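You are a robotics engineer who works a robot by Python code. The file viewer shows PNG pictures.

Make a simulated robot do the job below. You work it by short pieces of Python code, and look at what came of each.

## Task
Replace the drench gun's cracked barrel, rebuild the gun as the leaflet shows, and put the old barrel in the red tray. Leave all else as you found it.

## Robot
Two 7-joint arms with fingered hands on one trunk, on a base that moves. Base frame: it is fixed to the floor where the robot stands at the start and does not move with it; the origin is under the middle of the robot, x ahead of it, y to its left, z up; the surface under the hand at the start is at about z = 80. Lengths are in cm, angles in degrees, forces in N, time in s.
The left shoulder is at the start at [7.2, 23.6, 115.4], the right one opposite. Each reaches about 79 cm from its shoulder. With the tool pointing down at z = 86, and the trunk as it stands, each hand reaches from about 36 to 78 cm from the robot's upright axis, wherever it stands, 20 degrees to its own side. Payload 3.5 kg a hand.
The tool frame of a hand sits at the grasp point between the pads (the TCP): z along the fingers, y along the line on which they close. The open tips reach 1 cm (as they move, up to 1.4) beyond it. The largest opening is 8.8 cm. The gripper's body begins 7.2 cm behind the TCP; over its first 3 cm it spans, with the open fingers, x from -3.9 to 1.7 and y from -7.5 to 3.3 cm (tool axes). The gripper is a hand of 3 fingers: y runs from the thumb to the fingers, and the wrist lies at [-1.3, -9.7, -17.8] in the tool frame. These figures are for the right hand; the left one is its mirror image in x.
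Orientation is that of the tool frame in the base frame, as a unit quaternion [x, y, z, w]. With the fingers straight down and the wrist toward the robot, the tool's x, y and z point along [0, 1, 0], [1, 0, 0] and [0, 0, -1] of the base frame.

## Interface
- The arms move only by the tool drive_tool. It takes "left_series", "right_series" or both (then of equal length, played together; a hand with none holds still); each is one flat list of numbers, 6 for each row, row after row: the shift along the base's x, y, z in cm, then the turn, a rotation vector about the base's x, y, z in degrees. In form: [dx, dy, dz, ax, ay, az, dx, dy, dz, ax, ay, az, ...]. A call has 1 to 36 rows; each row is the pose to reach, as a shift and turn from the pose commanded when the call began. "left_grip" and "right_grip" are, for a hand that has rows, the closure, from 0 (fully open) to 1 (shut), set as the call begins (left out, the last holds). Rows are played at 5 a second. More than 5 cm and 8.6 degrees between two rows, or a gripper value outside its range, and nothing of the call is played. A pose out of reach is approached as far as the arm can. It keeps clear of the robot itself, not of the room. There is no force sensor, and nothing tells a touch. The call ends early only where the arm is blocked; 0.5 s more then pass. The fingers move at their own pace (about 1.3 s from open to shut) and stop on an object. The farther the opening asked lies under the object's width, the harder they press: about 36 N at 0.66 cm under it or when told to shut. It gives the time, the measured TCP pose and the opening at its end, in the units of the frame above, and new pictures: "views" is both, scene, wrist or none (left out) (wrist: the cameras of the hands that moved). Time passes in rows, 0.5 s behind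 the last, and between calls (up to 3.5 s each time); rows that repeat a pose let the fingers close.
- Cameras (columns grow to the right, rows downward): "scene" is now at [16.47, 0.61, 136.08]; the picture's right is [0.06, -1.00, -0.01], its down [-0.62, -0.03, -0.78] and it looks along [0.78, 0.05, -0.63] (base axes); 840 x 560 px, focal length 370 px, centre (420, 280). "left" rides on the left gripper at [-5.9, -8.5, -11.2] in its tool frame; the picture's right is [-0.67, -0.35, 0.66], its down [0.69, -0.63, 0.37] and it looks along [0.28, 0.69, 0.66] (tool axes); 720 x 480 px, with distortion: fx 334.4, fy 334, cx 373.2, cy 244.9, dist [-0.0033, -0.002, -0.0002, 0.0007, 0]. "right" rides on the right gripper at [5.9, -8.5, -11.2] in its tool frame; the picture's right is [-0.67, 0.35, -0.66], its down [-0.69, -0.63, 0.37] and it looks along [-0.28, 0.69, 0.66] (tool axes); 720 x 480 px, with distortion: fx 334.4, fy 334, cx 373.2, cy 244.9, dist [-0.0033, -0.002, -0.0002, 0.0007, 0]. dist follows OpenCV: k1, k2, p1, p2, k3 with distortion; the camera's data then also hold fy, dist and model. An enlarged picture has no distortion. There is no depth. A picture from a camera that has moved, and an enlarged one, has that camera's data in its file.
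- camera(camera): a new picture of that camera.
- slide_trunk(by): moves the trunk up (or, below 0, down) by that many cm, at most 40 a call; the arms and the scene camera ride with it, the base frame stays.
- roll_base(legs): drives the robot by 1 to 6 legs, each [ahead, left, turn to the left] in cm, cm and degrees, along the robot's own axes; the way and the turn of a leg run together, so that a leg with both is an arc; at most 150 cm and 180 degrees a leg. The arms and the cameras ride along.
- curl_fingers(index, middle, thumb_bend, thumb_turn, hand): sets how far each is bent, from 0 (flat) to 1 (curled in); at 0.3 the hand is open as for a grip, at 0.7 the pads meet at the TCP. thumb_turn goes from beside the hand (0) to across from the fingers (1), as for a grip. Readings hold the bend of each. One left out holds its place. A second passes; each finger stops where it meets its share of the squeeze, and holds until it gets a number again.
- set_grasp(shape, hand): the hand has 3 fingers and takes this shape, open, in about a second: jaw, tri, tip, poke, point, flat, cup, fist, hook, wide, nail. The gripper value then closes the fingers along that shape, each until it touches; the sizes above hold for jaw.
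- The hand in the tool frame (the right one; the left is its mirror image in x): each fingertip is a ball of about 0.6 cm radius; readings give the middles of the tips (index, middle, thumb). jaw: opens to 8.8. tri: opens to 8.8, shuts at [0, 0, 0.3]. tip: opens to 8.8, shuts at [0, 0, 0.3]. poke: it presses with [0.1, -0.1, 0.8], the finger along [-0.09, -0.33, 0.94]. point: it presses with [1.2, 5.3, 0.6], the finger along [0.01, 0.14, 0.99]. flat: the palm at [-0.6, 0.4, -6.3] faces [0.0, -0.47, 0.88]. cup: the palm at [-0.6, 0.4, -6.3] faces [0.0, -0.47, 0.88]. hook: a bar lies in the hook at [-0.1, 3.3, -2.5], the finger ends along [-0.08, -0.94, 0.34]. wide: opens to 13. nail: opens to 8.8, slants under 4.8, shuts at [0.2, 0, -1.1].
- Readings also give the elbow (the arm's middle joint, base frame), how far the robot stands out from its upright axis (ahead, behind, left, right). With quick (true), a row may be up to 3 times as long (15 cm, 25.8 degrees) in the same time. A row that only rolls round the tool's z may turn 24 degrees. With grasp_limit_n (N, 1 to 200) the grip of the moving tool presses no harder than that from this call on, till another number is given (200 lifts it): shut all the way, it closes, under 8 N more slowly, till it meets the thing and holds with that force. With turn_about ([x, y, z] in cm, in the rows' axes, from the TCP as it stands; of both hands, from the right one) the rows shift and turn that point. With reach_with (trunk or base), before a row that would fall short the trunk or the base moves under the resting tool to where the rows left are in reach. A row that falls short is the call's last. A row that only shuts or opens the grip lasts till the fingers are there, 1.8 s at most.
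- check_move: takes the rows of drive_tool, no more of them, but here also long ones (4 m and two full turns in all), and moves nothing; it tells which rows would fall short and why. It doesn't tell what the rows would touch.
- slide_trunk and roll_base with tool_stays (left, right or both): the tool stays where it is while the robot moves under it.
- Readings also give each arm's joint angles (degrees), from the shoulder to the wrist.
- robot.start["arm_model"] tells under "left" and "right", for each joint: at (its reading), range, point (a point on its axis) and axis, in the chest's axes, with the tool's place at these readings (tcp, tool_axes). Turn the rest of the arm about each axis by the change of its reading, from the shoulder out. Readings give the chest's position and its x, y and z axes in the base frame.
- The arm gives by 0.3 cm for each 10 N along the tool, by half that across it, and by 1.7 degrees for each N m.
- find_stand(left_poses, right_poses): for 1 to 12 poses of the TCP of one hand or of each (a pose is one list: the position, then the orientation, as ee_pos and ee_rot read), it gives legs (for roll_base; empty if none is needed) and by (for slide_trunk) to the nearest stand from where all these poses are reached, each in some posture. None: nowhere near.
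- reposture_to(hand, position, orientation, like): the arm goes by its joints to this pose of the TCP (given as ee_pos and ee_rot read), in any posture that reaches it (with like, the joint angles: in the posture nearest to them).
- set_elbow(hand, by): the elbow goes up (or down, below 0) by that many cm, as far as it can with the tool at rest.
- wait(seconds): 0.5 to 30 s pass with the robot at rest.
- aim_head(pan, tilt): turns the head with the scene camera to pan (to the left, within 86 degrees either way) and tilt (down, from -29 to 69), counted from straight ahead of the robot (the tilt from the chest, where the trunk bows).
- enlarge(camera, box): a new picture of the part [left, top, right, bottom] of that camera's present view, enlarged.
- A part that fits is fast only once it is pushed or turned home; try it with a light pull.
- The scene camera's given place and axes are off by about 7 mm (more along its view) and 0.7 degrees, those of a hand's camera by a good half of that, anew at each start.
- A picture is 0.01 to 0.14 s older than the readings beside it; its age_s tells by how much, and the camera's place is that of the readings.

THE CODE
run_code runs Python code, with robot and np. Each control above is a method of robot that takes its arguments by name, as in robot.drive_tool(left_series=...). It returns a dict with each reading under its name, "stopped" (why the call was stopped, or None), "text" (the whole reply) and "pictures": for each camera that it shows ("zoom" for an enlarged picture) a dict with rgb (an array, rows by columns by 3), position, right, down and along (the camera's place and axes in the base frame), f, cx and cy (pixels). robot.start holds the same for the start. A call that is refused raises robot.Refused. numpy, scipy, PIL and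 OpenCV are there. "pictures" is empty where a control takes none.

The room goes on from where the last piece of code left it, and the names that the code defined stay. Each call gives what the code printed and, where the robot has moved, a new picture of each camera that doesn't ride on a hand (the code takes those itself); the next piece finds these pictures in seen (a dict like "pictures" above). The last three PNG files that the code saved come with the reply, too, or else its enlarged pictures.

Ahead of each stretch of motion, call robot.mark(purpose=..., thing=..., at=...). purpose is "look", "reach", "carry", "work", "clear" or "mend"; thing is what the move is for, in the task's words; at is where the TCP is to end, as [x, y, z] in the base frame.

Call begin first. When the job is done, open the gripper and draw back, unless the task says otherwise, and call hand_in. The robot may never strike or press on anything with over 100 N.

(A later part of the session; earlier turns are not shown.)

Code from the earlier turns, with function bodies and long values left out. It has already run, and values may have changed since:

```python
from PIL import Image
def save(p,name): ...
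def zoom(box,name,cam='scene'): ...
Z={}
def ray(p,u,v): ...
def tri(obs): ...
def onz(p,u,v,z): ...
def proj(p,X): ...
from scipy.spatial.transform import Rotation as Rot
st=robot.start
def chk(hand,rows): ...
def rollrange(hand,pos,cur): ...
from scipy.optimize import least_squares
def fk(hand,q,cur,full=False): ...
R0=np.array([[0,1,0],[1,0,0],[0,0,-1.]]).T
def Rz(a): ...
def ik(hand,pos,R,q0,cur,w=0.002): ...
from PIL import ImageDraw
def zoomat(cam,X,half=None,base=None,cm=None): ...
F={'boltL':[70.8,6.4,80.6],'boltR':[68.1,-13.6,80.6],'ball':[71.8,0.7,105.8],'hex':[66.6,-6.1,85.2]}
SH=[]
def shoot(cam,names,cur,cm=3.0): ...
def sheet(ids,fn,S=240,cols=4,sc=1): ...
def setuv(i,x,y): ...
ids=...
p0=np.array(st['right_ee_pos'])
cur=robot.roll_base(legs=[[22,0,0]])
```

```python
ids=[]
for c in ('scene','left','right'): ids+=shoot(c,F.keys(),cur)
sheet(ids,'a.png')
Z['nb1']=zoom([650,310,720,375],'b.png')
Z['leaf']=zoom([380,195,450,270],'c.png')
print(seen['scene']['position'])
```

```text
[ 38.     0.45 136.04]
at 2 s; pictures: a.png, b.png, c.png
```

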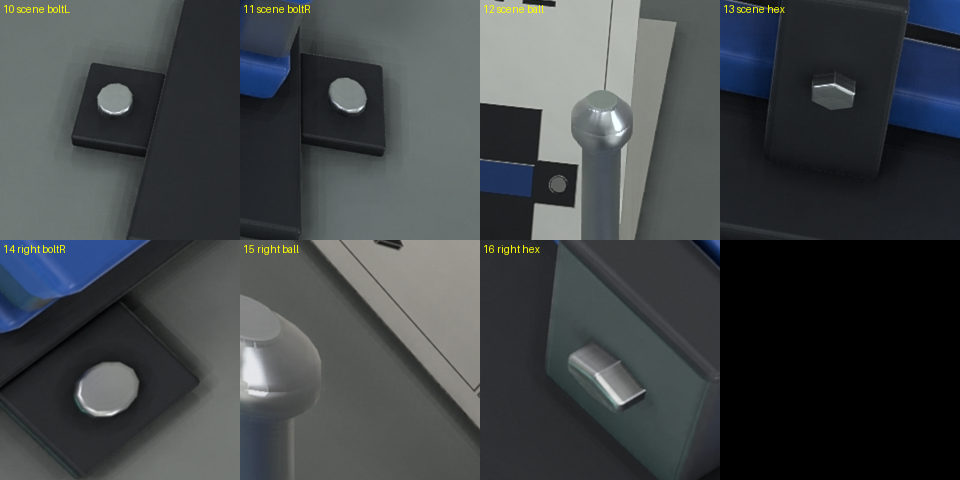

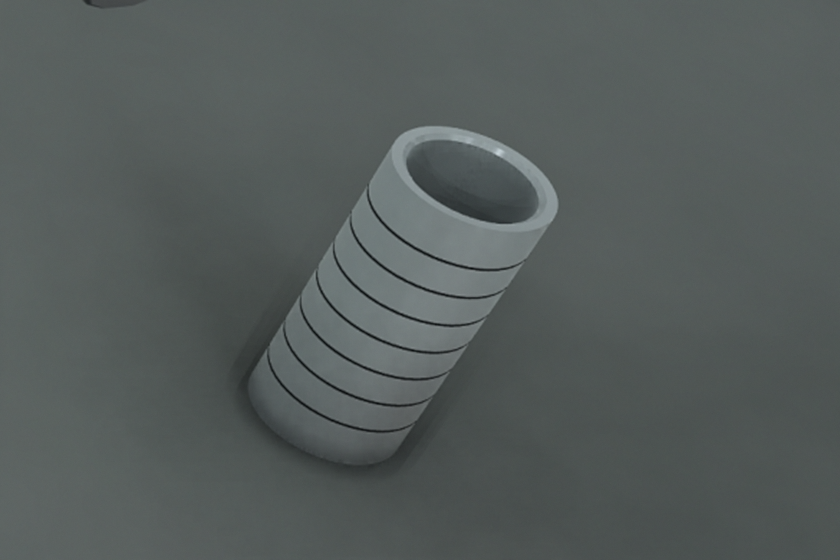

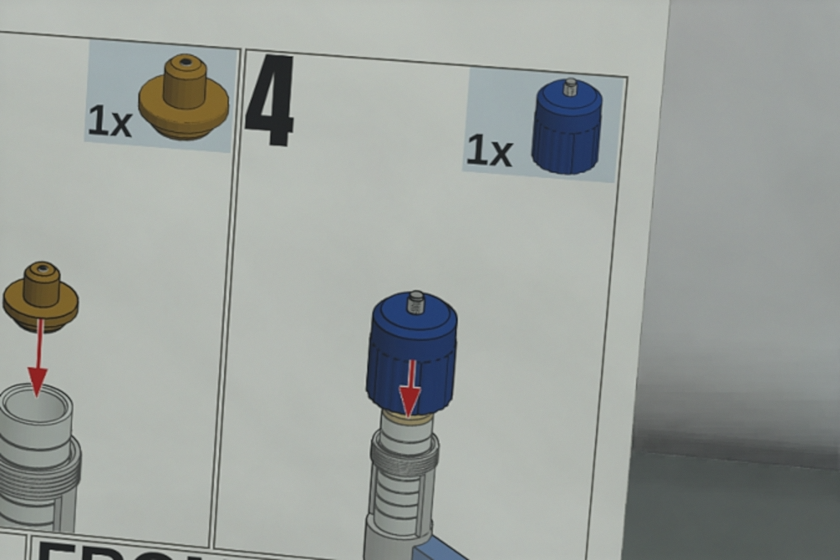

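```python
for i,xy in {10:(115,98),11:(348,94.5),12:(602,122),13:(833,97),14:(107,389)}.items(): setuv(i,*xy)
def toolR(cur,h): return Rot.from_quat(cur[h+'_ee_rot']).as_matrix()
def tips(cur,h): return np.array(cur[h+'_ee_pos'])+np.array(cur[h+'_fingertips'])@toolR(cur,h).T
def drawball(d,p,X,r,col=(255,0,0),off=(0,0),sc=1):
    X=np.array(X,float);v=X-p['position'];v/=np.linalg.norm(v);a=np.cross(v,[0,0,1.]);a/=np.linalg.norm(a);b=np.cross(v,a)
    pts=[tuple((proj(p,X+r*(a*np.cos(t)+b*np.sin(t)))-off)*sc) for t in np.linspace(0,2*np.pi,40)]
    d.line(pts,fill=col)
ims=[]
for cam,h in (('left','left'),('right','right'),('scene','left'),('scene','right')):
    T=tips(cur,h)
    for X in ((T[0]+T[1])/2,T[2]):
        z=zoomat(cam,X,cm=2.5); im=Image.fromarray(z['rgb']); d=ImageDraw.Draw(im)
        for t in T: drawball(d,z,t,0.6)
        c=proj(z,X); ims.append(im.crop((int(c[0]-160),int(c[1]-160),int(c[0]+160),int(c[1]+160))))
W=Image.new('RGB',(1280,640))
for k,im in enumerate(ims): W.paste(im,((k%4)*320,(k//4)*320))
W.save('a.png')
```

```text
at 2 s; pictures: a.png
```

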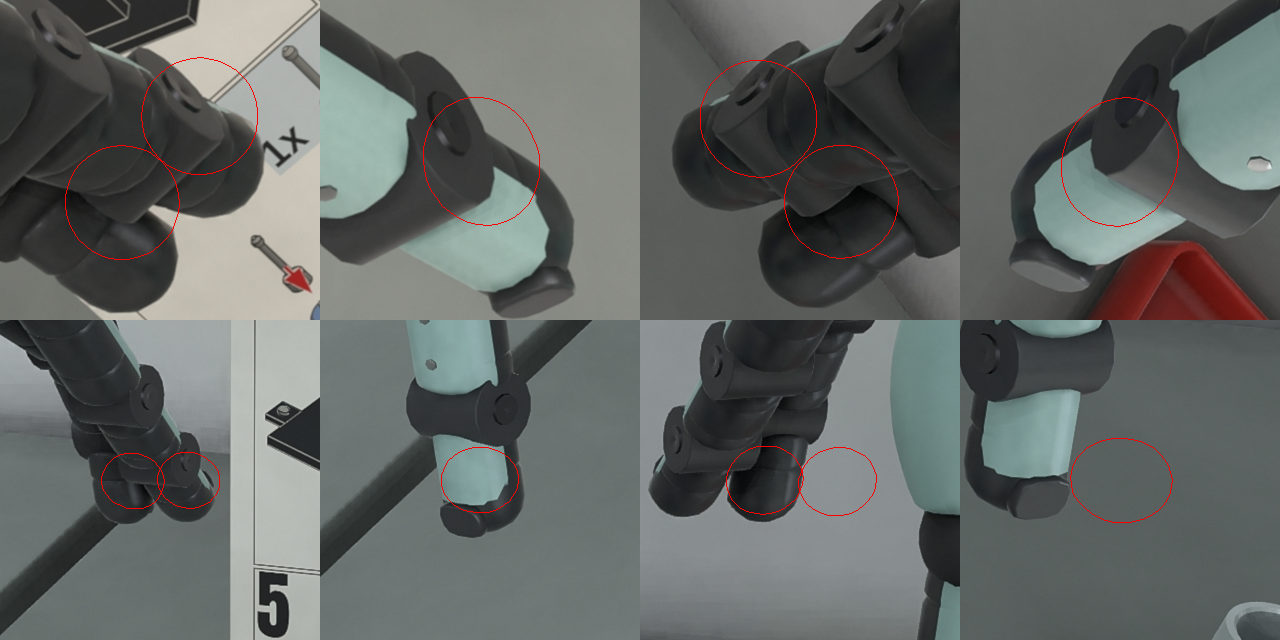

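```python
from scipy.spatial.transform import Slerp
from scipy.interpolate import PchipInterpolator
CMD={h:[np.array(cur[h+'_ee_pos'],float),toolR(cur,h)] for h in ('left','right')}
LOG=[]
def RY(yaw): return Rz(yaw)@R0
def yawof(R): return np.degrees(np.arctan2(R[1,1],R[0,1]))
def path(h,wps,vmax=4.0,wmax=8.0,n=None,ease=True):
    """wps: list of (pos,R). smooth path from commanded pose"""
    P=[CMD[h][0]]+[np.array(w[0],float) for w in wps]; Rs=[CMD[h][1]]+[w[1] for w in wps]
    rr=Rot.from_matrix(np.array(Rs))
    seg=[max(np.linalg.norm(P[i+1]-P[i])/vmax,np.degrees((rr[i+1]*rr[i].inv()).magnitude())/wmax,1e-3) for i in range(len(wps))]
    s=np.r_[0,np.cumsum(seg)]
    fp=PchipInterpolator(s,np.array(P)) if len(wps)>1 else (lambda t:P[0]+(P[1]-P[0])*t/s[-1])
    sl=Slerp(s,rr)
    N=n or max(1,int(np.ceil(s[-1]))+(1 if ease and s[-1]>1.5 else 0))
    while True:
        w=np.ones(N)
        if ease and N>2: w[0]=w[-1]=0.5
        t=np.clip(np.cumsum(w)/w.sum()*s[-1],0,s[-1])
        out=[(np.array(fp(x)),sl(x).as_matrix()) for x in t]
        pp=np.array([P[0]]+[o[0] for o in out])
        if np.linalg.norm(np.diff(pp,axis=0),axis=1).max()<=4.9 or n: return out
        N+=1
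def torows(h,poses):
    p,R=CMD[h]
    return [float(x) for P,Q in poses for x in np.r_[P-p,np.degrees(Rot.from_matrix(Q@R.T).as_rotvec())]]
def check(**kw):
    print(robot.check_move(**{h+'_series':torows(h,ps) for h,ps in kw.items()})['text'].split('\n')[0::2])
def drive(left=None,right=None,**kw):
    global cur
    a={}
    if left is not None: a['left_series']=torows('left',left)
    if right is not None: a['right_series']=torows('right',right)
    cur=robot.drive_tool(**a,**kw)
    for h,ps in (('left',left),('right',right)):
        if ps is None: continue
        CMD[h]=[np.array(ps[-1][0],float),ps[-1][1]]
        e=np.array(cur[h+'_ee_pos'])-CMD[h][0]; er=np.degrees(Rot.from_matrix(toolR(cur,h)@CMD[h][1].T).as_rotvec())
        LOG.append((h,cur['time_s'],CMD[h][0].copy(),yawof(CMD[h][1]),e,er,cur[h+'_gripper_width']))
        print(h,'t',cur['time_s'],'pos',cur[h+'_ee_pos'],'yaw %.1f'%yawof(toolR(cur,h)),'err',e.round(2),er.round(1),'w',cur[h+'_gripper_width'],'tips',cur[h+'_fingertips'],'q',cur[h+'_joint angles'])
    if cur['stopped']: print('STOPPED',cur['stopped']); print(cur['text'])
    return cur
# bundle adjustment
def camfix(p,x):
    Rc=np.array([p['right'],p['down'],p['along']]).T
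    q=dict(p); R=Rc@Rot.from_rotvec(np.radians(x[3:6])).as_matrix()
    q['position']=p['position']+Rc@x[:3]; q['right'],q['down'],q['along']=R.T
    return q
CAL={c:np.zeros(6) for c in ('scene','left','right')}
def ba(verbose=True):
    obs=[s for s in SH if 'uv' in s and not s.get('bad')]
    names=sorted({s['name'] for s in obs}); cams=['scene','left','right']
    key=lambda s:(s['cam'],tuple(np.round(s['pic']['position'],2)))
    shots=sorted({key(s) for s in obs})
    def unpack(x):
        C={c:x[6*i:6*i+6] for i,c in enumerate(cams)}; k=18
        Fx={n:x[k+3*i:k+3*i+3] for i,n in enumerate(names)}; k+=3*len(names)
        S={s:x[k+6*i:k+6*i+6] for i,s in enumerate(shots)}
        return C,Fx,S
    def f(x):
        C,Fx,S=unpack(x); r=[]
        for s in obs:
            p=camfix(s['pic'],C[s['cam']]+S[key(s)]); dep=(Fx[s['name']]-p['position'])@p['along']
            r+=list((proj(p,Fx[s['name']])-s['uv'])/p['f']*dep/s.get('sig',0.04))
        r+=list(C['scene']/[.5,.5,1.,.5,.5,.5])+list(C['left']/([.3]*3+[.3]*3))+list(C['right']/([.3]*3+[.3]*3))
        for s in shots: r+=list(S[s]/([.06]*3+[.12]*3))
        if 'boltL' in Fx and 'boltR' in Fx: r.append((Fx['boltL'][2]-Fx['boltR'][2])/0.02)
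        for a,b in COAX:
            if a in Fx and b in Fx: r+=list((Fx[a][:2]-Fx[b][:2])/0.02)
        return np.array(r)
    x0=np.r_[np.concatenate([CAL[c] for c in cams]),np.concatenate([F[n] for n in names]),np.zeros(6*len(shots))]
    sol=least_squares(f,x0); C,Fx,S=unpack(sol.x)
    sd=np.sqrt(np.diag(np.linalg.inv(sol.jac.T@sol.jac))); Cs,Fs,_=unpack(sd)
    for c in cams: CAL[c]=C[c].copy()
    for n in names: F[n]=Fx[n].copy()
    global SHOT; SHOT=S
    if verbose:
        for c in cams: print(c,C[c].round(2),'+-',Cs[c].round(2))
        for n in names: print(n,Fx[n].round(2),'+-',Fs[n].round(2))
        print('chi2',round(2*sol.cost,1),'dof',len(sol.fun)-len(x0),'max res',np.abs(sol.fun[:2*len(obs)]).max().round(1))
COAX=[]
def cal(p,cam):
    k=(cam,tuple(np.round(p['position'],2)))
    return camfix(p,CAL[cam]+SHOT.get(k,0))
ba()
```

```text
scene [ 0.25 -0.08 -1.07 -0.38  0.22  0.56] +- [0.32 0.3  0.31 0.25 0.24 0.23]
left [ 0.03  0.01  0.02  0.14 -0.07  0.19] +- [0.26 0.26 0.26 0.26 0.26 0.24]
right [-0.08 -0.09  0.04  0.18  0.08 -0.42] +- [0.24 0.24 0.25 0.23 0.24 0.21]
ball [ 70.07   0.19 106.9 ] +- [0.36 0.25 0.31]
boltL [70.7   6.34 80.44] +- [0.32 0.27 0.39]
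boltR [ 67.75 -13.84  80.44] +- [0.31 0.28 0.39]
hex [66.39 -6.38 84.91] +- [0.29 0.26 0.35]
chi2 9.9 dof 19 max res 0.6
at 2 s; pictures: none, as the robot has not moved
```

```python
SH[15]['uv']=np.array([25+SH[15]['off'][0],130+SH[15]['off'][1]])
sheet([2,8,12,15],'a.png',S=200,cols=2,sc=2)
```

```text
at 2 s; pictures: a.png
```

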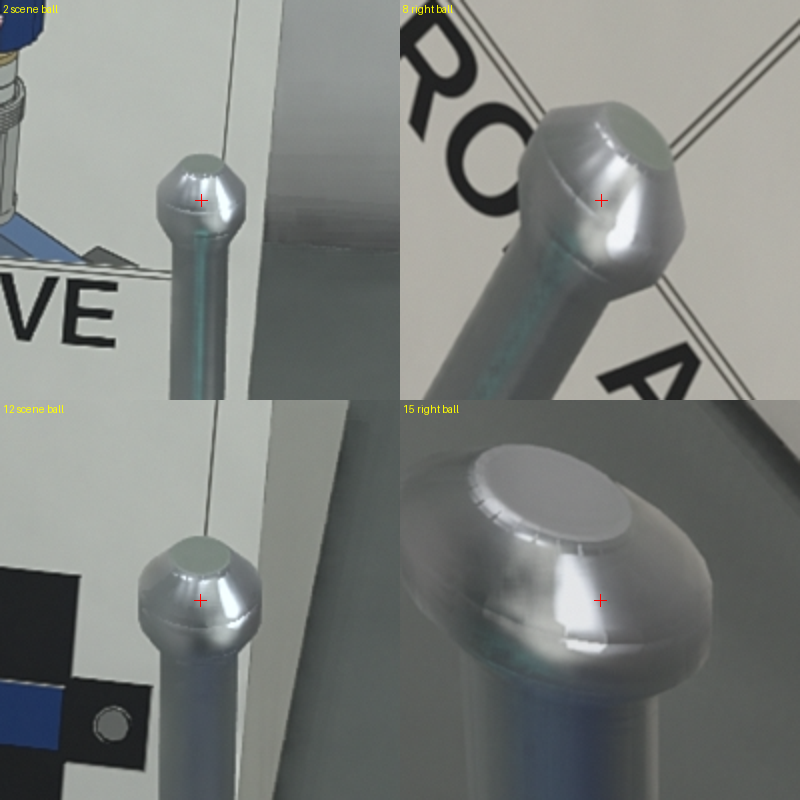

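```python
for i,xy in {2:(202,165),8:(638,136),12:(202,556),15:(553,494)}.items(): setuv(i,*xy)
ba()
def ring(d,p,c,z,r,col=(255,0,0),off=(0,0),sc=1):
    pts=[tuple((proj(p,[c[0]+r*np.cos(t),c[1]+r*np.sin(t),z])-off)*sc) for t in np.linspace(0,2*np.pi,60)]
    d.line(pts,fill=col)
def axis_z(p,u,v,c,r=0):
    """height where the pixel's ray meets the near side of a cylinder (r) or passes nearest to the axis (r=0)"""
    o,d=ray(p,u,v); w=o[:2]-np.array(c[:2]); a=d[:2]@d[:2]; b=w@d[:2]
    t=-b/a; miss=np.linalg.norm(w+t*d[:2])
    if r>miss: t-=np.sqrt((r*r-miss*miss)/a)
    return round(float(o[2]+t*d[2]),2),round(float(miss),2)
Z['g2']=zoom([370,285,500,425],'a.png')
Z['g2r']=zoom([0,100,330,400],'b.png','right')
```

```text
scene [ 0.26 -0.01 -1.1  -0.23  0.2   0.5 ] +- [0.29 0.27 0.31 0.22 0.23 0.23]
left [-0.   -0.04 -0.02  0.18 -0.08  0.16] +- [0.26 0.26 0.25 0.25 0.26 0.24]
right [-0.13 -0.09  0.07  0.28  0.15 -0.43] +- [0.23 0.23 0.25 0.2  0.23 0.21]
ball [ 69.92   0.19 107.66] +- [0.28 0.24 0.27]
boltL [70.68  6.33 80.65] +- [0.32 0.26 0.36]
boltR [ 67.77 -13.81  80.65] +- [0.31 0.27 0.36]
hex [66.38 -6.36 85.11] +- [0.29 0.26 0.32]
chi2 10.9 dof 21 max res 0.5
at 2 s; pictures: a.png, b.png
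```

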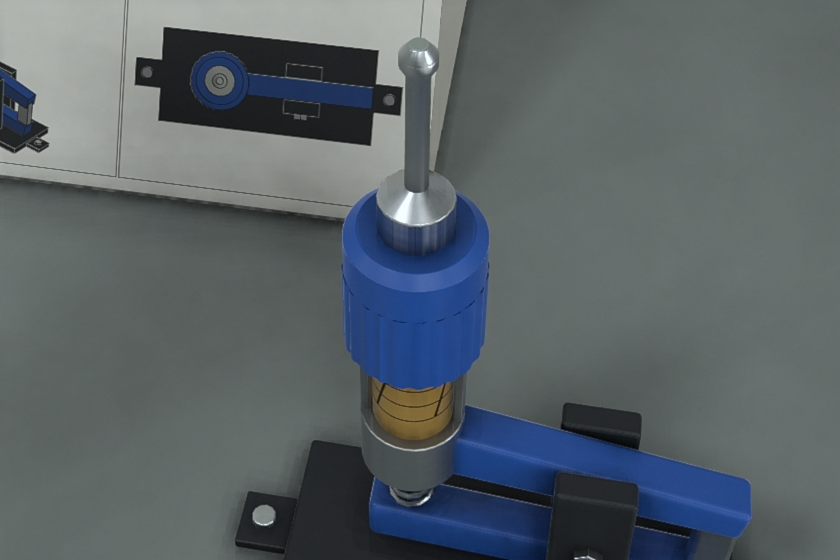

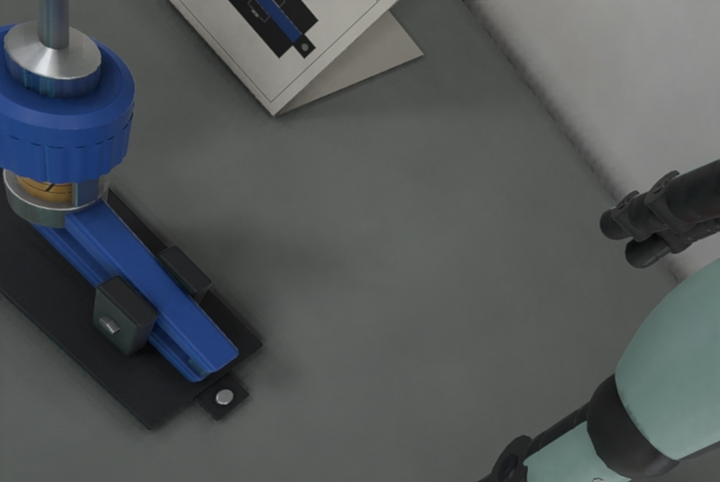

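```python
p=cal(Z['g2'],'scene'); G=F['ball'][:2].copy()
print('widths',[(n,axis_z(p,u,v,G)) for n,u,v in (('hubL',377,198),('hubR',457,200),('capL',343,235),('capR',490,240),('stemL',406,130),('stemR',431,130),('ballL',399,57),('ballR',439,58),('barL',372,400),('barR',454,405),('cageL',362,425),('cageR',465,430))])
for n,u,v,r in (('stem top',418,76,.4),('stem base',417,192,.4),('hub top',416,226,1.3),('hub bottom',415,255,1.3),('cap top edge',415,272,2.0),('cap shoulder',415,293,2.5),('flute top',414,323,2.5),('cap bottom',413,387,2.5),('cage base top',412,449,1.95),('cage base bottom',410,487,1.95)):
    print(n,axis_z(p,u,v,G,r))
im=Image.fromarray(p['rgb']);d=ImageDraw.Draw(im)
d.line([tuple(proj(p,[*G,z])) for z in (80,108)],fill=(255,0,0));im.save('a.png')
p=cal(Z['nb1'],'scene'); print('nb base',onz(p,326,402,80), 'top',onz(p,475,179,88),onz(p,475,179,87))
```

```text
widths [('hubL', (101.0, 1.29)), ('hubR', (100.99, 1.3)), ('capL', (99.31, 2.42)), ('capR', (99.24, 2.44)), ('stemL', (104.08, 0.37)), ('stemR', (104.1, 0.41)), ('ballL', (107.13, 0.6)), ('ballR', (107.12, 0.59)), ('barL', (90.05, 1.54)), ('barR', (89.88, 1.5)), ('cageL', (88.52, 1.93)), ('cageR', (88.39, 1.96))]
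stem top (106.74, 0.02)
stem base (101.71, 0.0)
hub top (101.11, 0.01)
hub bottom (99.71, 0.03)
cap top edge (99.71, 0.02)
cap shoulder (99.29, 0.01)
flute top (97.77, 0.03)
cap bottom (94.33, 0.03)
cage base top (89.83, 0.03)
cage base bottom (87.38, 0.08)
nb base [ 84.9  -45.77  80.  ] top [ 84.13 -45.1   88.  ] [ 85.09 -46.02  87.  ]
at 2 s; pictures: a.png
```

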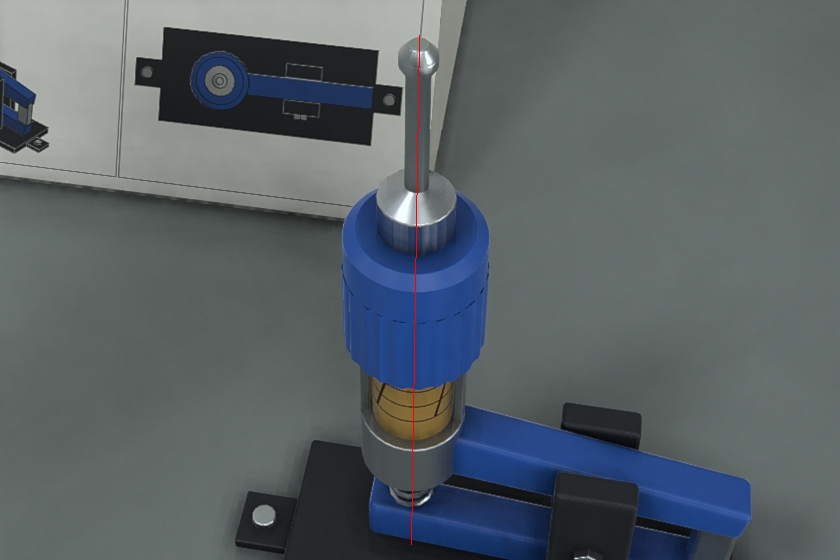

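```python
L=path('left',[([70.5,13,112],RY(-50)),([*G,111],RY(-130)),([*G,103.3],RY(-130))])
L2=L+[(np.array([*G,103.3]),RY(a)) for a in range(-110,71,20)]
Rr=path('right',[([62,-27,108],RY(30))],n=7)
Rr2=Rr+[Rr[-1]]*(len(L2)-len(Rr))
print(len(L2))
print(robot.check_move(left_series=torows('left',L2),right_series=torows('right',Rr2))['text'])
q=np.array(cur['left_joint angles'])
for P,Q in L2:
    q,e=ik('left',P,Q,q,cur); pts=fk('left',q,cur,True)[2]
    print(P.round(1),round(yawof(Q)),q.round(0),round(e,1),pts[3].round(0),pts[5].round(0))
```

```text
30
right hand would fall short: row 7, 8, 9, 10, 11, 12, 13, 14, 15, 16, 20, 21, 22, 24, 25, 26, 27 (row 7: joint 7 at its end (1 is at the shoulder); short by 0.5 cm and 1.0 degrees; another posture of the arm reaches the last pose; with reach_with the robot looks for a place from which the rows are in reach)
left fingertips at the last pose, as now bent (base frame): [[71.7, 4.6, 103.4], [70.4, 5.2, 103.3], [67.8, -4.5, 103.4]]
right fingertips at the last pose, as now bent (base frame): [[65.6, -24.1, 108.0], [66.3, -25.2, 107.9], [57.2, -29.4, 108.1]]
[ 72.2  25.7 110.6] -4 [  71.   77.  -33.  115.  108. -106.   82.] 0.0 [ 46.  48. 117.] [ 63.  28. 128.]
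[ 71.8  23.3 110.9] -12 [  72.   74.  -33.  115.  109. -105.   76.] 0.0 [ 47.  48. 117.] [ 63.  27. 129.]
[ 71.5  20.9 111.3] -19 [  73.   71.  -32.  115.  111. -105.   71.] 0.0 [ 48.  47. 116.] [ 63.  25. 129.]
[ 71.1  18.7 111.6] -27 [  73.   68.  -31.  114.  113. -104.   65.] 0.0 [ 50.  46. 116.] [ 63.  24. 129.]
[ 70.9  16.6 111.8] -35 [  74.   64.  -31.  112.  115. -104.   59.] 0.0 [ 51.  44. 115.] [ 64.  23. 130.]
[ 70.6  14.7 111.9] -42 [  75.   61.  -30.  111.  117. -104.   53.] 0.0 [ 52.  43. 115.] [ 64.  22. 130.]
[ 70.5  13.  112. ] -50 [  75.   58.  -30.  108.  119. -105.   47.] 0.0 [ 53.  42. 114.] [ 65.  21. 130.]
[ 70.4  11.4 112. ] -58 [  76.   54.  -29.  106.  121. -106.   40.] 0.0 [ 54.  41. 114.] [ 66.  20. 130.]
[ 70.3   9.7 112. ] -65 [  77.   51.  -29.  103.  124. -107.   34.] 0.0 [ 55.  39. 113.] [ 67.  19. 130.]
[ 70.2   8.  111.9] -73 [  78.   47.  -29.   99.  127. -109.   28.] 0.0 [ 56.  37. 113.] [ 69.  18. 130.]
[ 70.2   6.4 111.9] -80 [  80.   43.  -30.   96.  130. -111.   22.] 0.0 [ 57.  35. 113.] [ 70.  16. 130.]
[ 70.1   4.9 111.8] -88 [  81.   40.  -30.   92.  134. -114.   16.] 0.0 [ 57.  34. 113.] [ 71.  15. 130.]
[ 70.    3.5 111.7] -96 [  83.   37.  -31.   87.  137. -117.   11.] 0.0 [ 58.  32. 113.] [ 72.  13. 130.]
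[ 70.    2.3 111.6] -103 [  85.   33.  -32.   83.  141. -120.    5.] 0.0 [ 59.  30. 113.] [ 73.  11. 129.]
[ 70.    1.3 111.5] -111 [  86.   31.  -32.   78.  146. -124.    0.] 0.0 [ 59.  28. 114.] [ 75.  10. 129.]
[ 69.9   0.6 111.3] -119 [  88.   28.  -34.   73.  150. -129.   -5.] 0.0 [ 59.  27. 114.] [ 76.   9. 129.]
[ 69.9   0.2 111.1] -126 [  90.   26.  -35.   68.  156. -134.   -9.] 0.0 [ 59.  25. 115.] [ 77.   7. 129.]
[ 69.9   0.2 110.1] -130 [  90.   26.  -36.   67.  158. -136.  -11.] 0.0 [ 59.  25. 115.] [ 77.   7. 128.]
[ 69.9   0.2 105.7] -130 [  84.   24.  -35.   70.  151. -135.  -14.] 0.0 [ 59.  25. 111.] [ 77.   7. 123.]
[ 69.9   0.2 103.3] -130 [  80.   23.  -34.   71.  148. -134.  -16.] 0.0 [ 59.  25. 109.] [ 77.   7. 121.]
[ 69.9   0.2 103.3] -110 [  75.   25.  -30.   82.  133. -122.   -3.] 0.0 [ 58.  28. 107.] [ 74.   9. 121.]
[ 69.9   0.2 103.3] -90 [  71.   28.  -29.   93.  119. -113.   13.] 0.0 [ 57.  29. 105.] [ 71.  10. 121.]
[ 69.9   0.2 103.3] -70 [  69.   30.  -30.  101.  106. -109.   33.] 0.0 [ 56.  31. 105.] [ 68.  10. 121.]
[ 69.9   0.2 103.3] -50 [  70.   31.  -34.  108.   95. -110.   58.] 0.0 [ 56.  31. 105.] [ 65.   8. 121.]
[ 69.9   0.2 103.3] -30 [  74.   32.  -40.  111.   91. -118.   85.] 0.0 [ 57.  31. 107.] [ 62.   6. 121.]
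[ 69.9   0.2 103.3] -10 [  82.   33.  -50.  111.   94. -127.  115.] 0.0 [ 58.  30. 111.] [ 61.   3. 121.]
[ 69.9   0.2 103.3] 10 [  93.   34.  -63.  108.  105. -133.  145.] 0.0 [ 59.  28. 116.] [ 60.  -0. 121.]
[ 69.9   0.2 103.3] 30 [ 105.   32.  -76.  101.  118. -135.  168.] 0.0 [ 59.  25. 122.] [ 61.  -4. 121.]
[ 69.9   0.2 103.3] 50 [ 127.   27. -102.   92.  131. -113.  172.] 0.0 [ 56.  20. 131.] [ 63.  -6. 121.]
[ 69.9   0.2 103.3] 70 [ 140.   16. -122.   81.  153. -102.  172.] 0.0 [ 52.  13. 134.] [ 65.  -8. 121.]
at 2 s; pictures: scene
```

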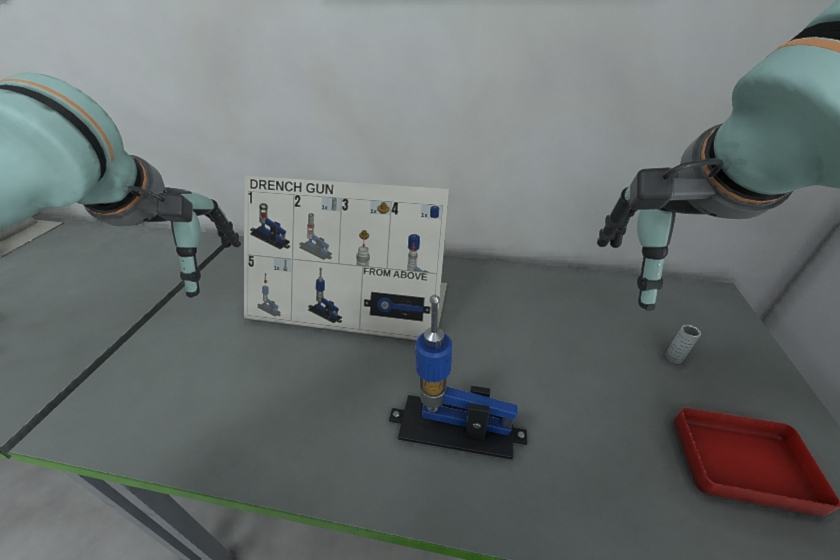

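```python
robot.mark(purpose='reach',thing="drench gun's nozzle",at=[69.9,0.2,103.3])
drive(left=path('left',[([70.3,9,112],RY(-55))]))
ids=shoot('left',F.keys(),cur)
sheet(ids,'a.png'); save(SH[-1]['base'],'b.png')
```

```text
left t 4.8 pos [69.98, 8.99, 112.23] yaw -55.1 err [-0.32 -0.01  0.23] [-0.1 -0.4 -0.1] w 8.77 tips [[-0.49, 4.91, 0.22], [0.82, 4.98, 0.32], [0.01, -4.9, 0.11]] q [79.2, 52.7, -32.8, 107.4, 118.1, -103.9, 45.6]
at 5 s; pictures: scene, a.png, b.png
```

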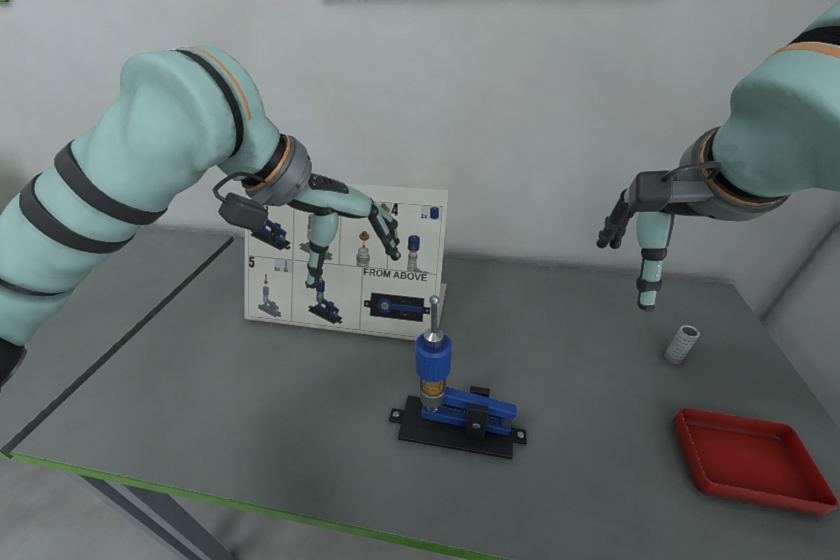

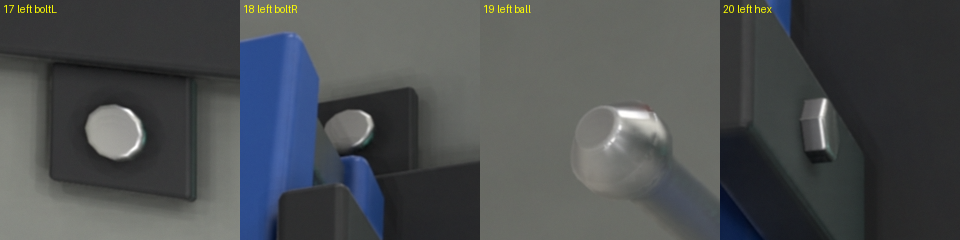

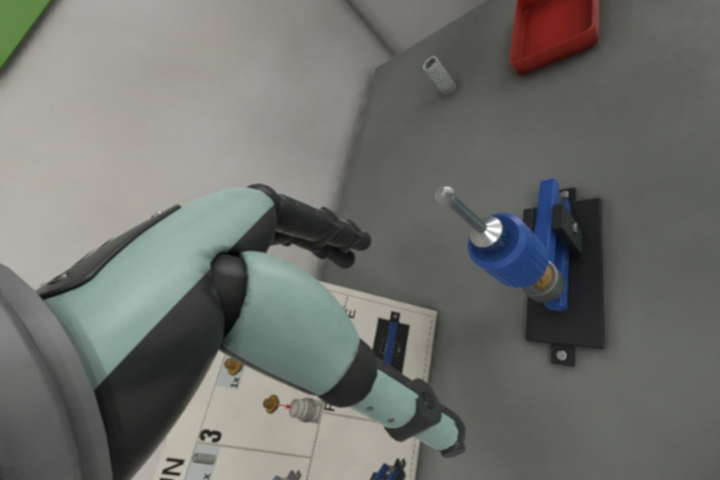

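```python
for i,xy in {17:(113.5,131.5),18:(348,129),19:(595,127)}.items(): setuv(i,*xy)
F['nb']=np.array([84.9,-45.8,87.2])
SH.append(dict(cam='scene',pic=Z['nb1'],name='nb',uv=np.array([475,179.])))
idsA=shoot('left',['nb'],cur)
ba(); G=F['ball'][:2].copy()
CMD['left'][0]+=[-0.25,0,0.12]
drive(left=path('left',[([*G,110.5],RY(-130))]))
ids=idsA+shoot('left',F.keys(),cur)
save(SH[-1]['base'],'b.png')
ids+=shoot('scene',['boltL','boltR','ball'],cur)
sheet(ids,'a.png')
```

```text
code16:73: RuntimeWarning: invalid value encountered in sqrt
  sd=np.sqrt(np.diag(np.linalg.inv(sol.jac.T@sol.jac))); Cs,Fs,_=unpack(sd)
scene [ 0.35 -0.01 -1.11 -0.14  0.2   0.44] +- [0.24 0.24 0.26 0.2  0.21 0.19]
left [-0.02 -0.13  0.12  0.26  0.09  0.1 ] +- [0.19 0.2  0.2  0.19 0.19 0.2 ]
right [-0.07 -0.07  0.04  0.35  0.28 -0.48] +- [0.2  0.19 0.21 0.18 0.2  0.19]
ball [6.9920e+01 1.0000e-01 1.0776e+02] +- [0.2  0.17 0.23]
boltL [70.77  6.23 80.71] +- [0.23 0.17 0.34]
boltR [ 67.89 -13.92  80.71] +- [0.22 0.18 0.34]
hex [66.5  -6.47 85.15] +- [0.2  0.16 0.32]
nb [ 1290.95 -1204.42 -1157.47] +- [nan nan nan]
chi2 13.2 dof 26 max res 0.5
left t 7.5 pos [69.9, 0.01, 110.67] yaw -130.0 err [-0.02 -0.09  0.17] [-0.6  0.3  0. ] w 8.77 tips [[-0.49, 4.91, 0.22], [0.82, 4.98, 0.32], [0.01, -4.9, 0.11]] q [91.1, 26.5, -37.3, 67.1, 158.8, -134.5, -12.2]
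at 8 s; pictures: scene, b.png, a.png
```

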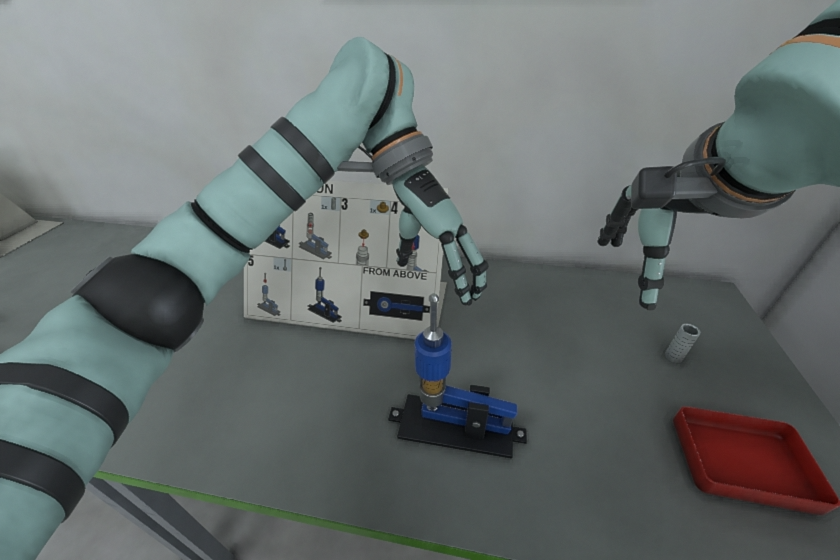

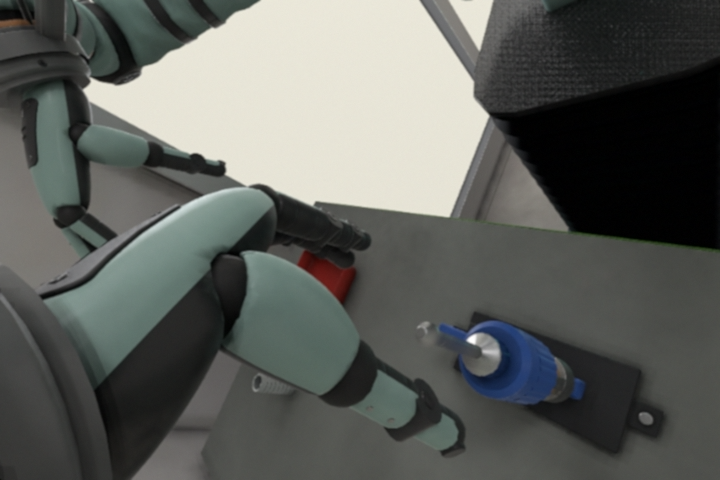

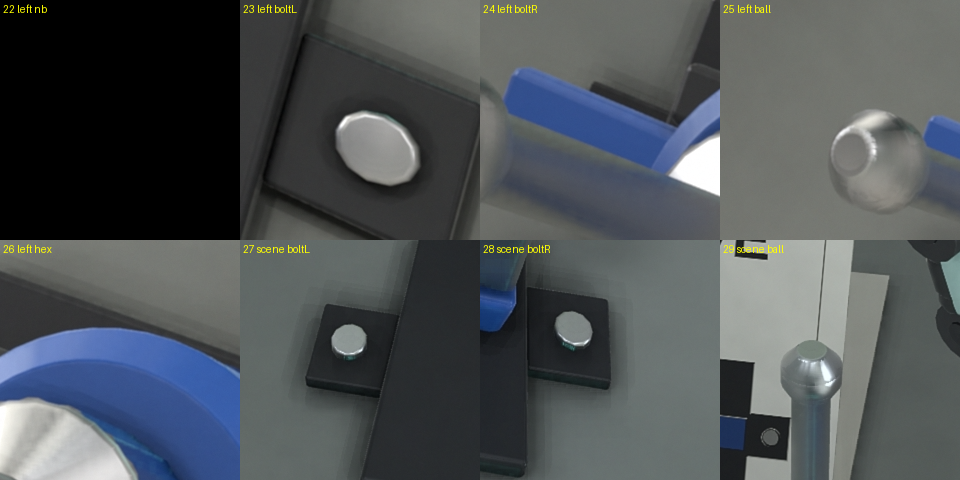

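```python
for i,xy in {23:(377.5,148),25:(850,153),27:(349,340.5),28:(573.5,329),29:(812,350.5)}.items(): setuv(i,*xy)
F['nb']=np.array([84.9,-45.8,87.2])
ids=[22]+shoot('left',['nb'],cur)
sheet(ids,'a.png',sc=2,cols=2)
```

```text
at 8 s; pictures: a.png
```

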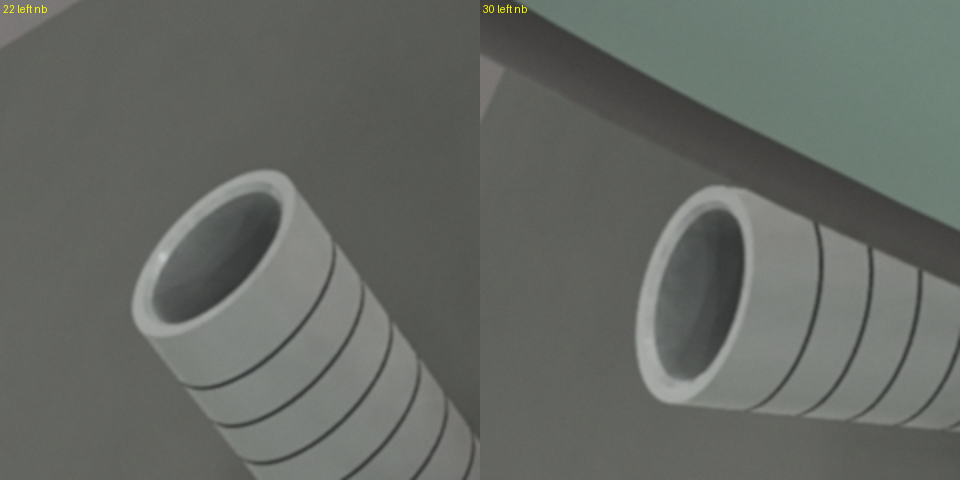

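```python
setuv(22,213,253); setuv(30,694,294)
ba(); G=F['ball'][:2].copy()
np.set_printoptions(suppress=True)
for k,v in SHOT.items(): print(k[0],np.array(k[1:]).round(1),v.round(2))
def intool(X,h,c=None):
    c=c or cur
    return ((np.array(X)-c[h+'_ee_pos'])@toolR(c,h)).round(2)
print(intool(F['ball'],'left'))
```

```text
scene [ 0.33 -0.01 -1.12 -0.13  0.21  0.44] +- [0.17 0.22 0.23 0.17 0.18 0.15]
left [-0.1  -0.14  0.22  0.24  0.17  0.12] +- [0.15 0.12 0.16 0.17 0.13 0.14]
right [-0.02 -0.1   0.09  0.35  0.26 -0.49] +- [0.18 0.16 0.17 0.17 0.17 0.17]
ball [ 70.02   0.11 107.72] +- [0.09 0.09 0.22]
boltL [70.85  6.24 80.64] +- [0.12 0.09 0.3 ]
boltR [ 67.97 -13.94  80.64] +- [0.12 0.13 0.3 ]
hex [66.57 -6.47 85.08] +- [0.11 0.1  0.29]
nb [ 85.1  -45.97  87.33] +- [0.29 0.38 0.36]
chi2 15.0 dof 40 max res 0.5
left [[ 42.3  21.5 121.6]] [-0.01 -0.01  0.    0.04 -0.04  0.01]
left [[ 60.3  12.7 123.3]] [ 0.01  0.01  0.01 -0.03  0.06 -0.03]
left [[ 70.8  10.4 121.6]] [-0.01 -0.01 -0.    0.03  0.01  0.04]
right [[ 37.2 -12.5 126. ]] [-0.   -0.   -0.01  0.04  0.03 -0.1 ]
right [[ 58.6 -12.9 126.1]] [ 0.   -0.    0.02  0.01  0.01  0.02]
scene [[ 16.5   0.6 136.1]] [ 0.01 -0.01 -0.    0.01  0.   -0.  ]
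scene [[ 37.9   0.3 136. ]] [ 0.    0.01  0.   -0.    0.01  0.02]
scene [[ 38.    0.4 136. ]] [-0.    0.   -0.   -0.02 -0.    0.  ]
[ 0.02 -0.19  2.95]
at 8 s; pictures: none, as the robot has not moved
```

```python
CMD['left'][0]+=[-0.04,-0.05,0.12]
CMD['left'][1]=CMD['left'][1]@Rot.from_rotvec([-0.45,0.15,0],degrees=True).as_matrix()
def about(C,z,yaw,off=(0,0)):
    """pose that puts the vertical axis through C at tool (x,y)=off"""
    R=RY(yaw); return (np.array([C[0],C[1],z])-R@np.array([off[0],off[1],0]),R)
OFFN=(0.13,0.0)
drive(left=path('left',[about(G,103.3,-130,OFFN)],vmax=2.5),left_grip=0.55)
b=robot.camera(camera='left')['pictures']['left']; save(b,'a.png')
print(intool([*G,103.0],'left'))
Z['n0s']=zoom([400,280,470,360],'b.png')
Z['n0r']=zoom([0,40,120,200],'c.png','right')
```

```text
left t 9.2 pos [69.92, 0.1, 103.35] yaw -129.9 err [ 0.   -0.1   0.05] [ 0.2 -0.1  0.1] w 3.88 tips [[-0.43, 2.49, 0.33], [0.95, 2.49, 0.34], [0.03, -2.56, 0.23]] q [81.1, 23.6, -35.2, 71.4, 148.0, -132.3, -16.3]
[ 0.07 -0.07  0.35]
at 9 s; pictures: scene, a.png, b.png, c.png
```

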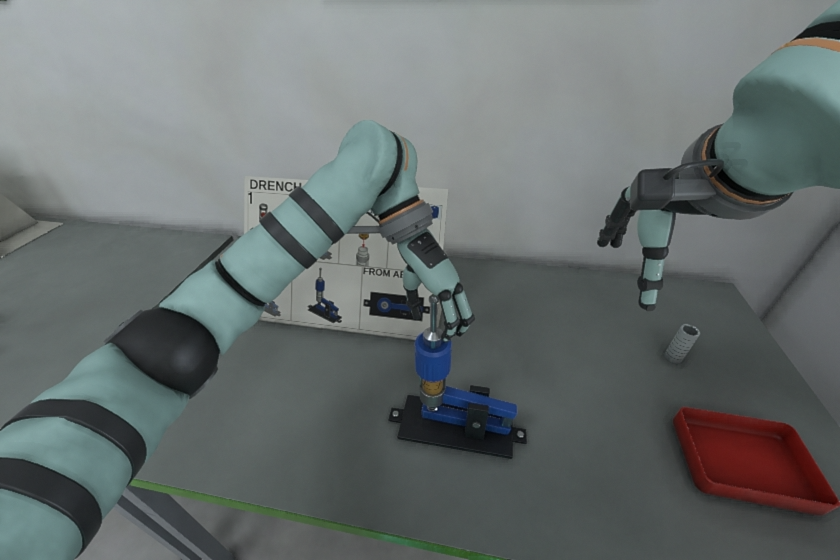

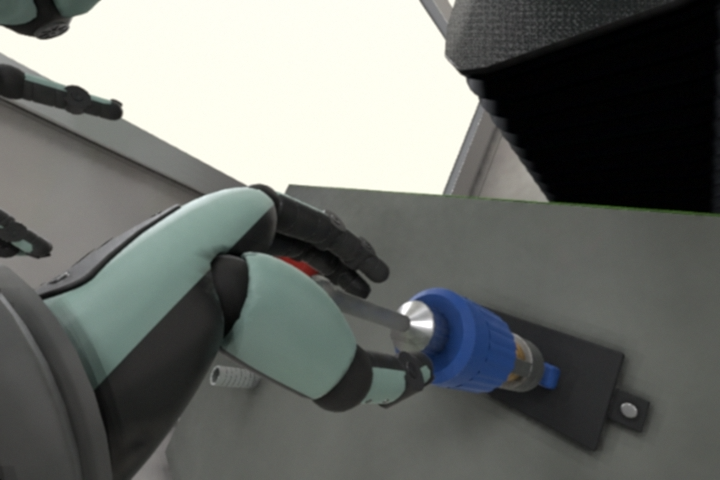

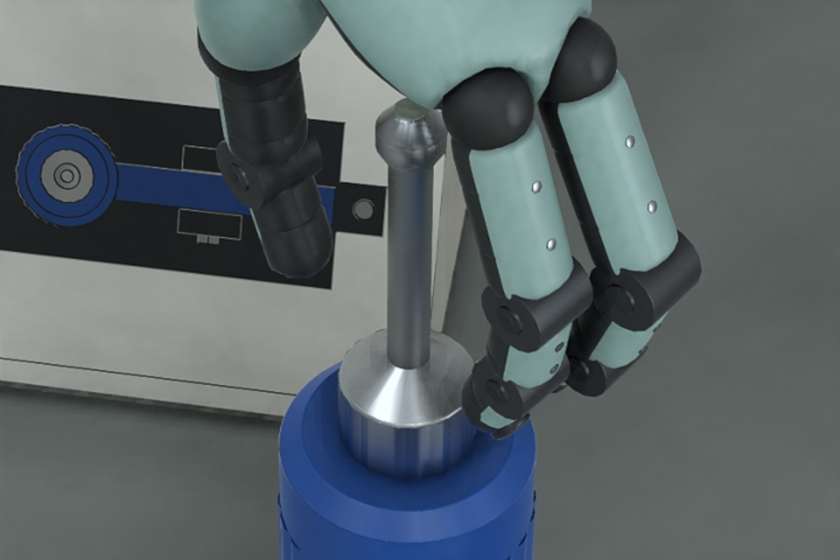

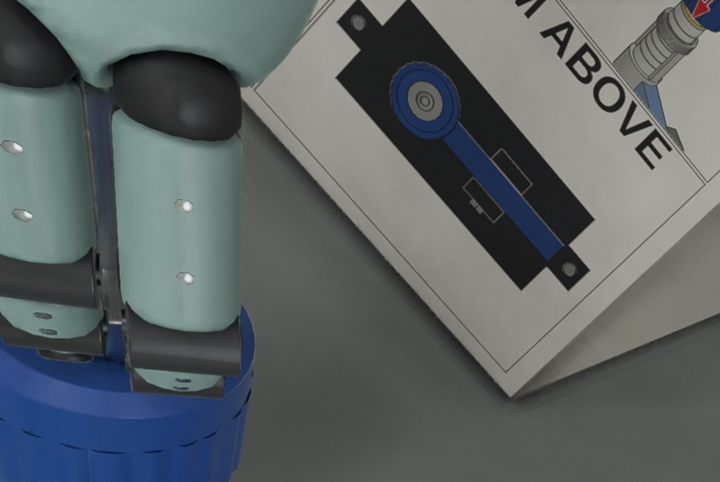

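```python
def hold(h,n=1): return [(CMD[h][0].copy(),CMD[h][1].copy())]*n
drive(left=hold('left'),left_grip=1.0,grasp_limit_n=30)
Z['n1s']=zoom([400,280,470,360],'a.png')
Z['n1l']=zoom([320,240,500,400],'x.png','left')
robot.mark(purpose='work',thing="drench gun's nozzle",at=[70.0,0.1,103.7])
drive(left=path('left',[about(G,103.7,-130,OFFN)],n=2))
Z['n2s']=zoom([400,280,470,360],'b.png')
Z['n2l']=zoom([320,240,500,400],'x.png','left')
Image.fromarray(np.hstack([Z['n1l']['rgb'],Z['n2l']['rgb']])).save('c.png')
```

```text
left t 11.4 pos [69.99, 0.26, 103.24] yaw -129.9 err [ 0.07  0.06 -0.06] [ 0.2 -0.2  0.1] w 0.0 tips [[-0.43, -0.07, 0.22], [0.9, 0.21, 0.38], [-0.1, -0.46, 0.14]] q [80.9, 23.7, -35.1, 71.5, 147.9, -132.3, -16.4]
left t 12.3 pos [70.23, 0.51, 103.31] yaw -129.8 err [ 0.31  0.31 -0.39] [ 0.3 -0.2  0.2] w 0.0 tips [[-0.35, -0.47, 0.08], [0.91, -0.4, -0.01], [0.14, -0.34, 0.04]] q [81.2, 24.0, -35.3, 71.8, 148.1, -132.4, -16.1]
at 12 s; pictures: scene, b.png, x.png, c.png
```

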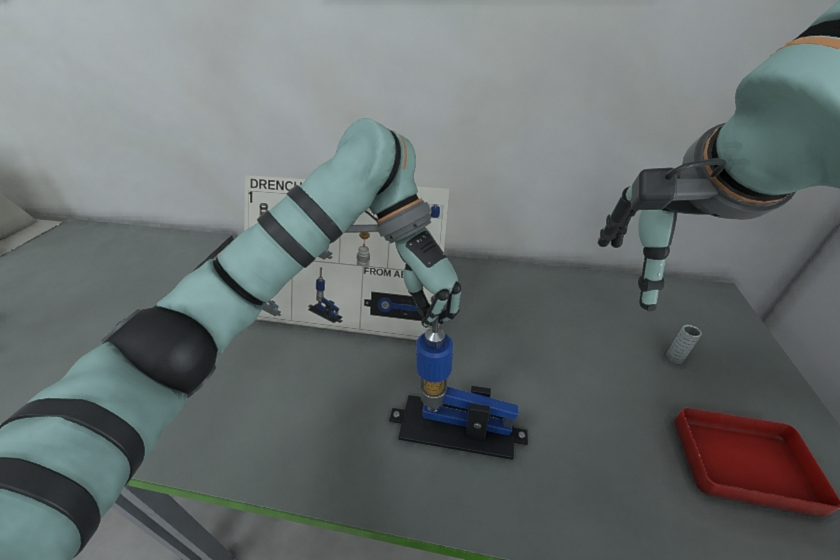

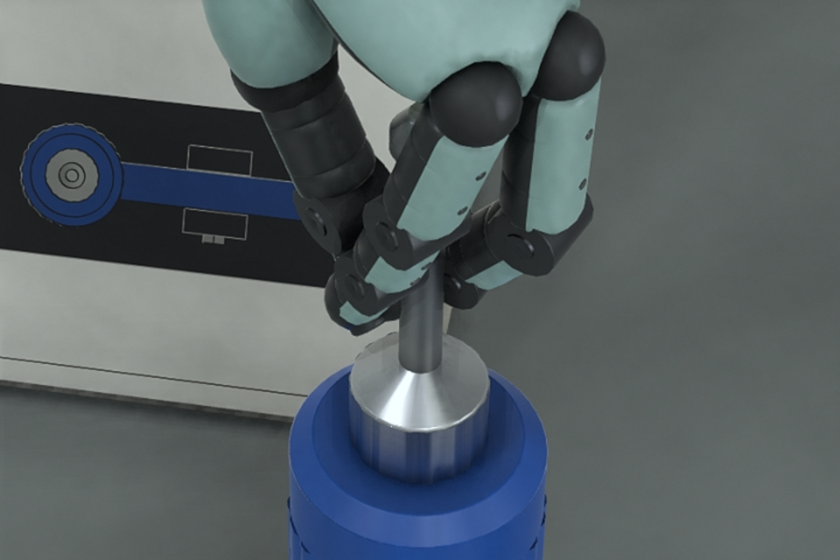

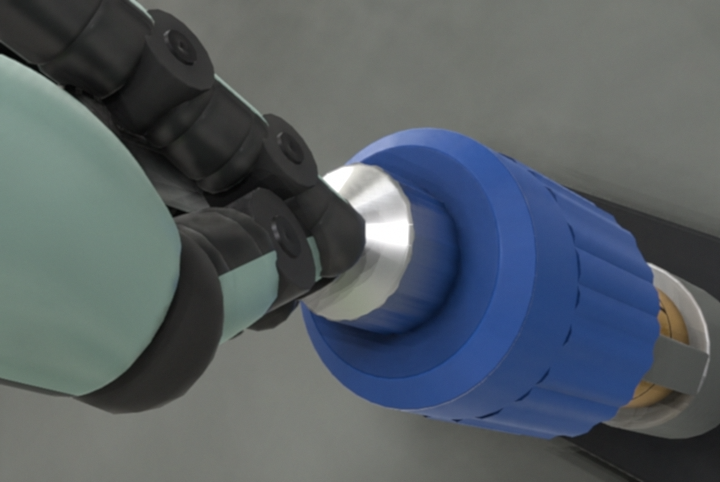

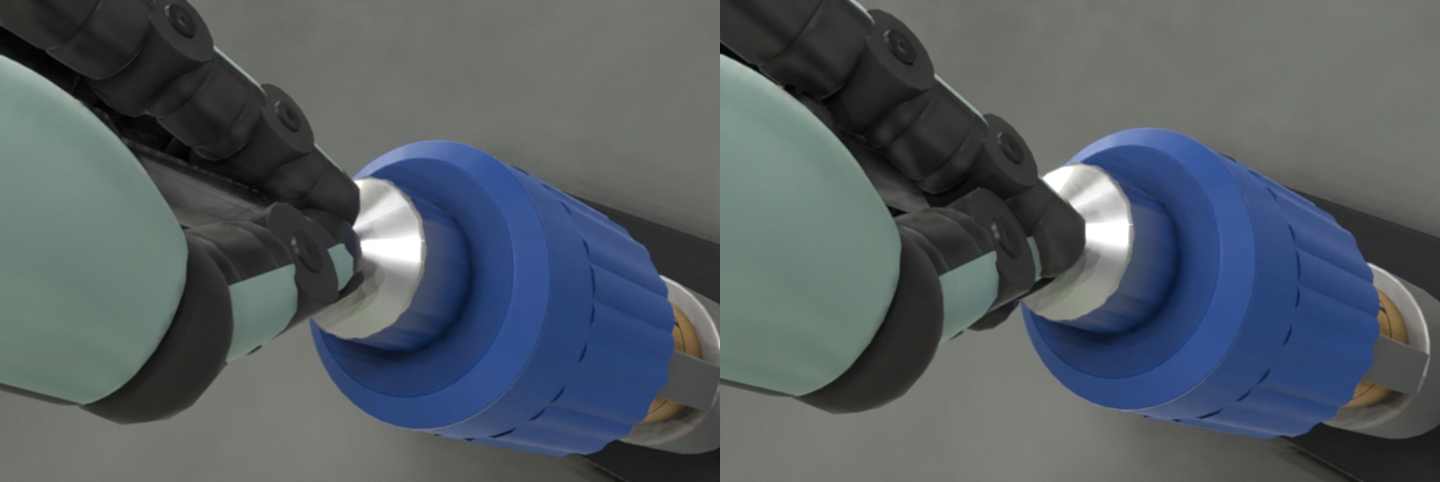

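```python
robot.mark(purpose='mend',thing="drench gun's nozzle",at=[70.0,0.1,101.1])
drive(left=hold('left'),left_grip=0.45)
ims=[]
for cam,h in (('left','left'),('scene','left'),('left','right'),('scene','right'),('right','right'),('right','left')):
    T=tips(cur,h); X=T.mean(0)+[0,0,1.5]
    z=zoomat(cam,X,cm=5.5)
    if z is None: continue
    z=cal(z,cam); im=Image.fromarray(z['rgb']); d=ImageDraw.Draw(im)
    for t in T: drawball(d,z,t,0.6)
    ims.append(im.resize((720,480)))
W=Image.new('RGB',(1440,960))
for k,im in enumerate(ims[:4]): W.paste(im,((k%2)*720,(k//2)*480))
W.save('a.png'); ims[4].save('b.png')
```

```text
left t 15.0 pos [69.83, 0.18, 103.8] yaw -129.9 err [-0.09 -0.02  0.1 ] [0.1 0.1 0.1] w 4.87 tips [[-0.45, 3.15, 0.33], [0.96, 3.0, 0.31], [0.14, -3.19, 0.28]] q [81.6, 23.9, -35.3, 71.4, 148.7, -132.4, -16.1]
at 15 s; pictures: scene, a.png, b.png
```

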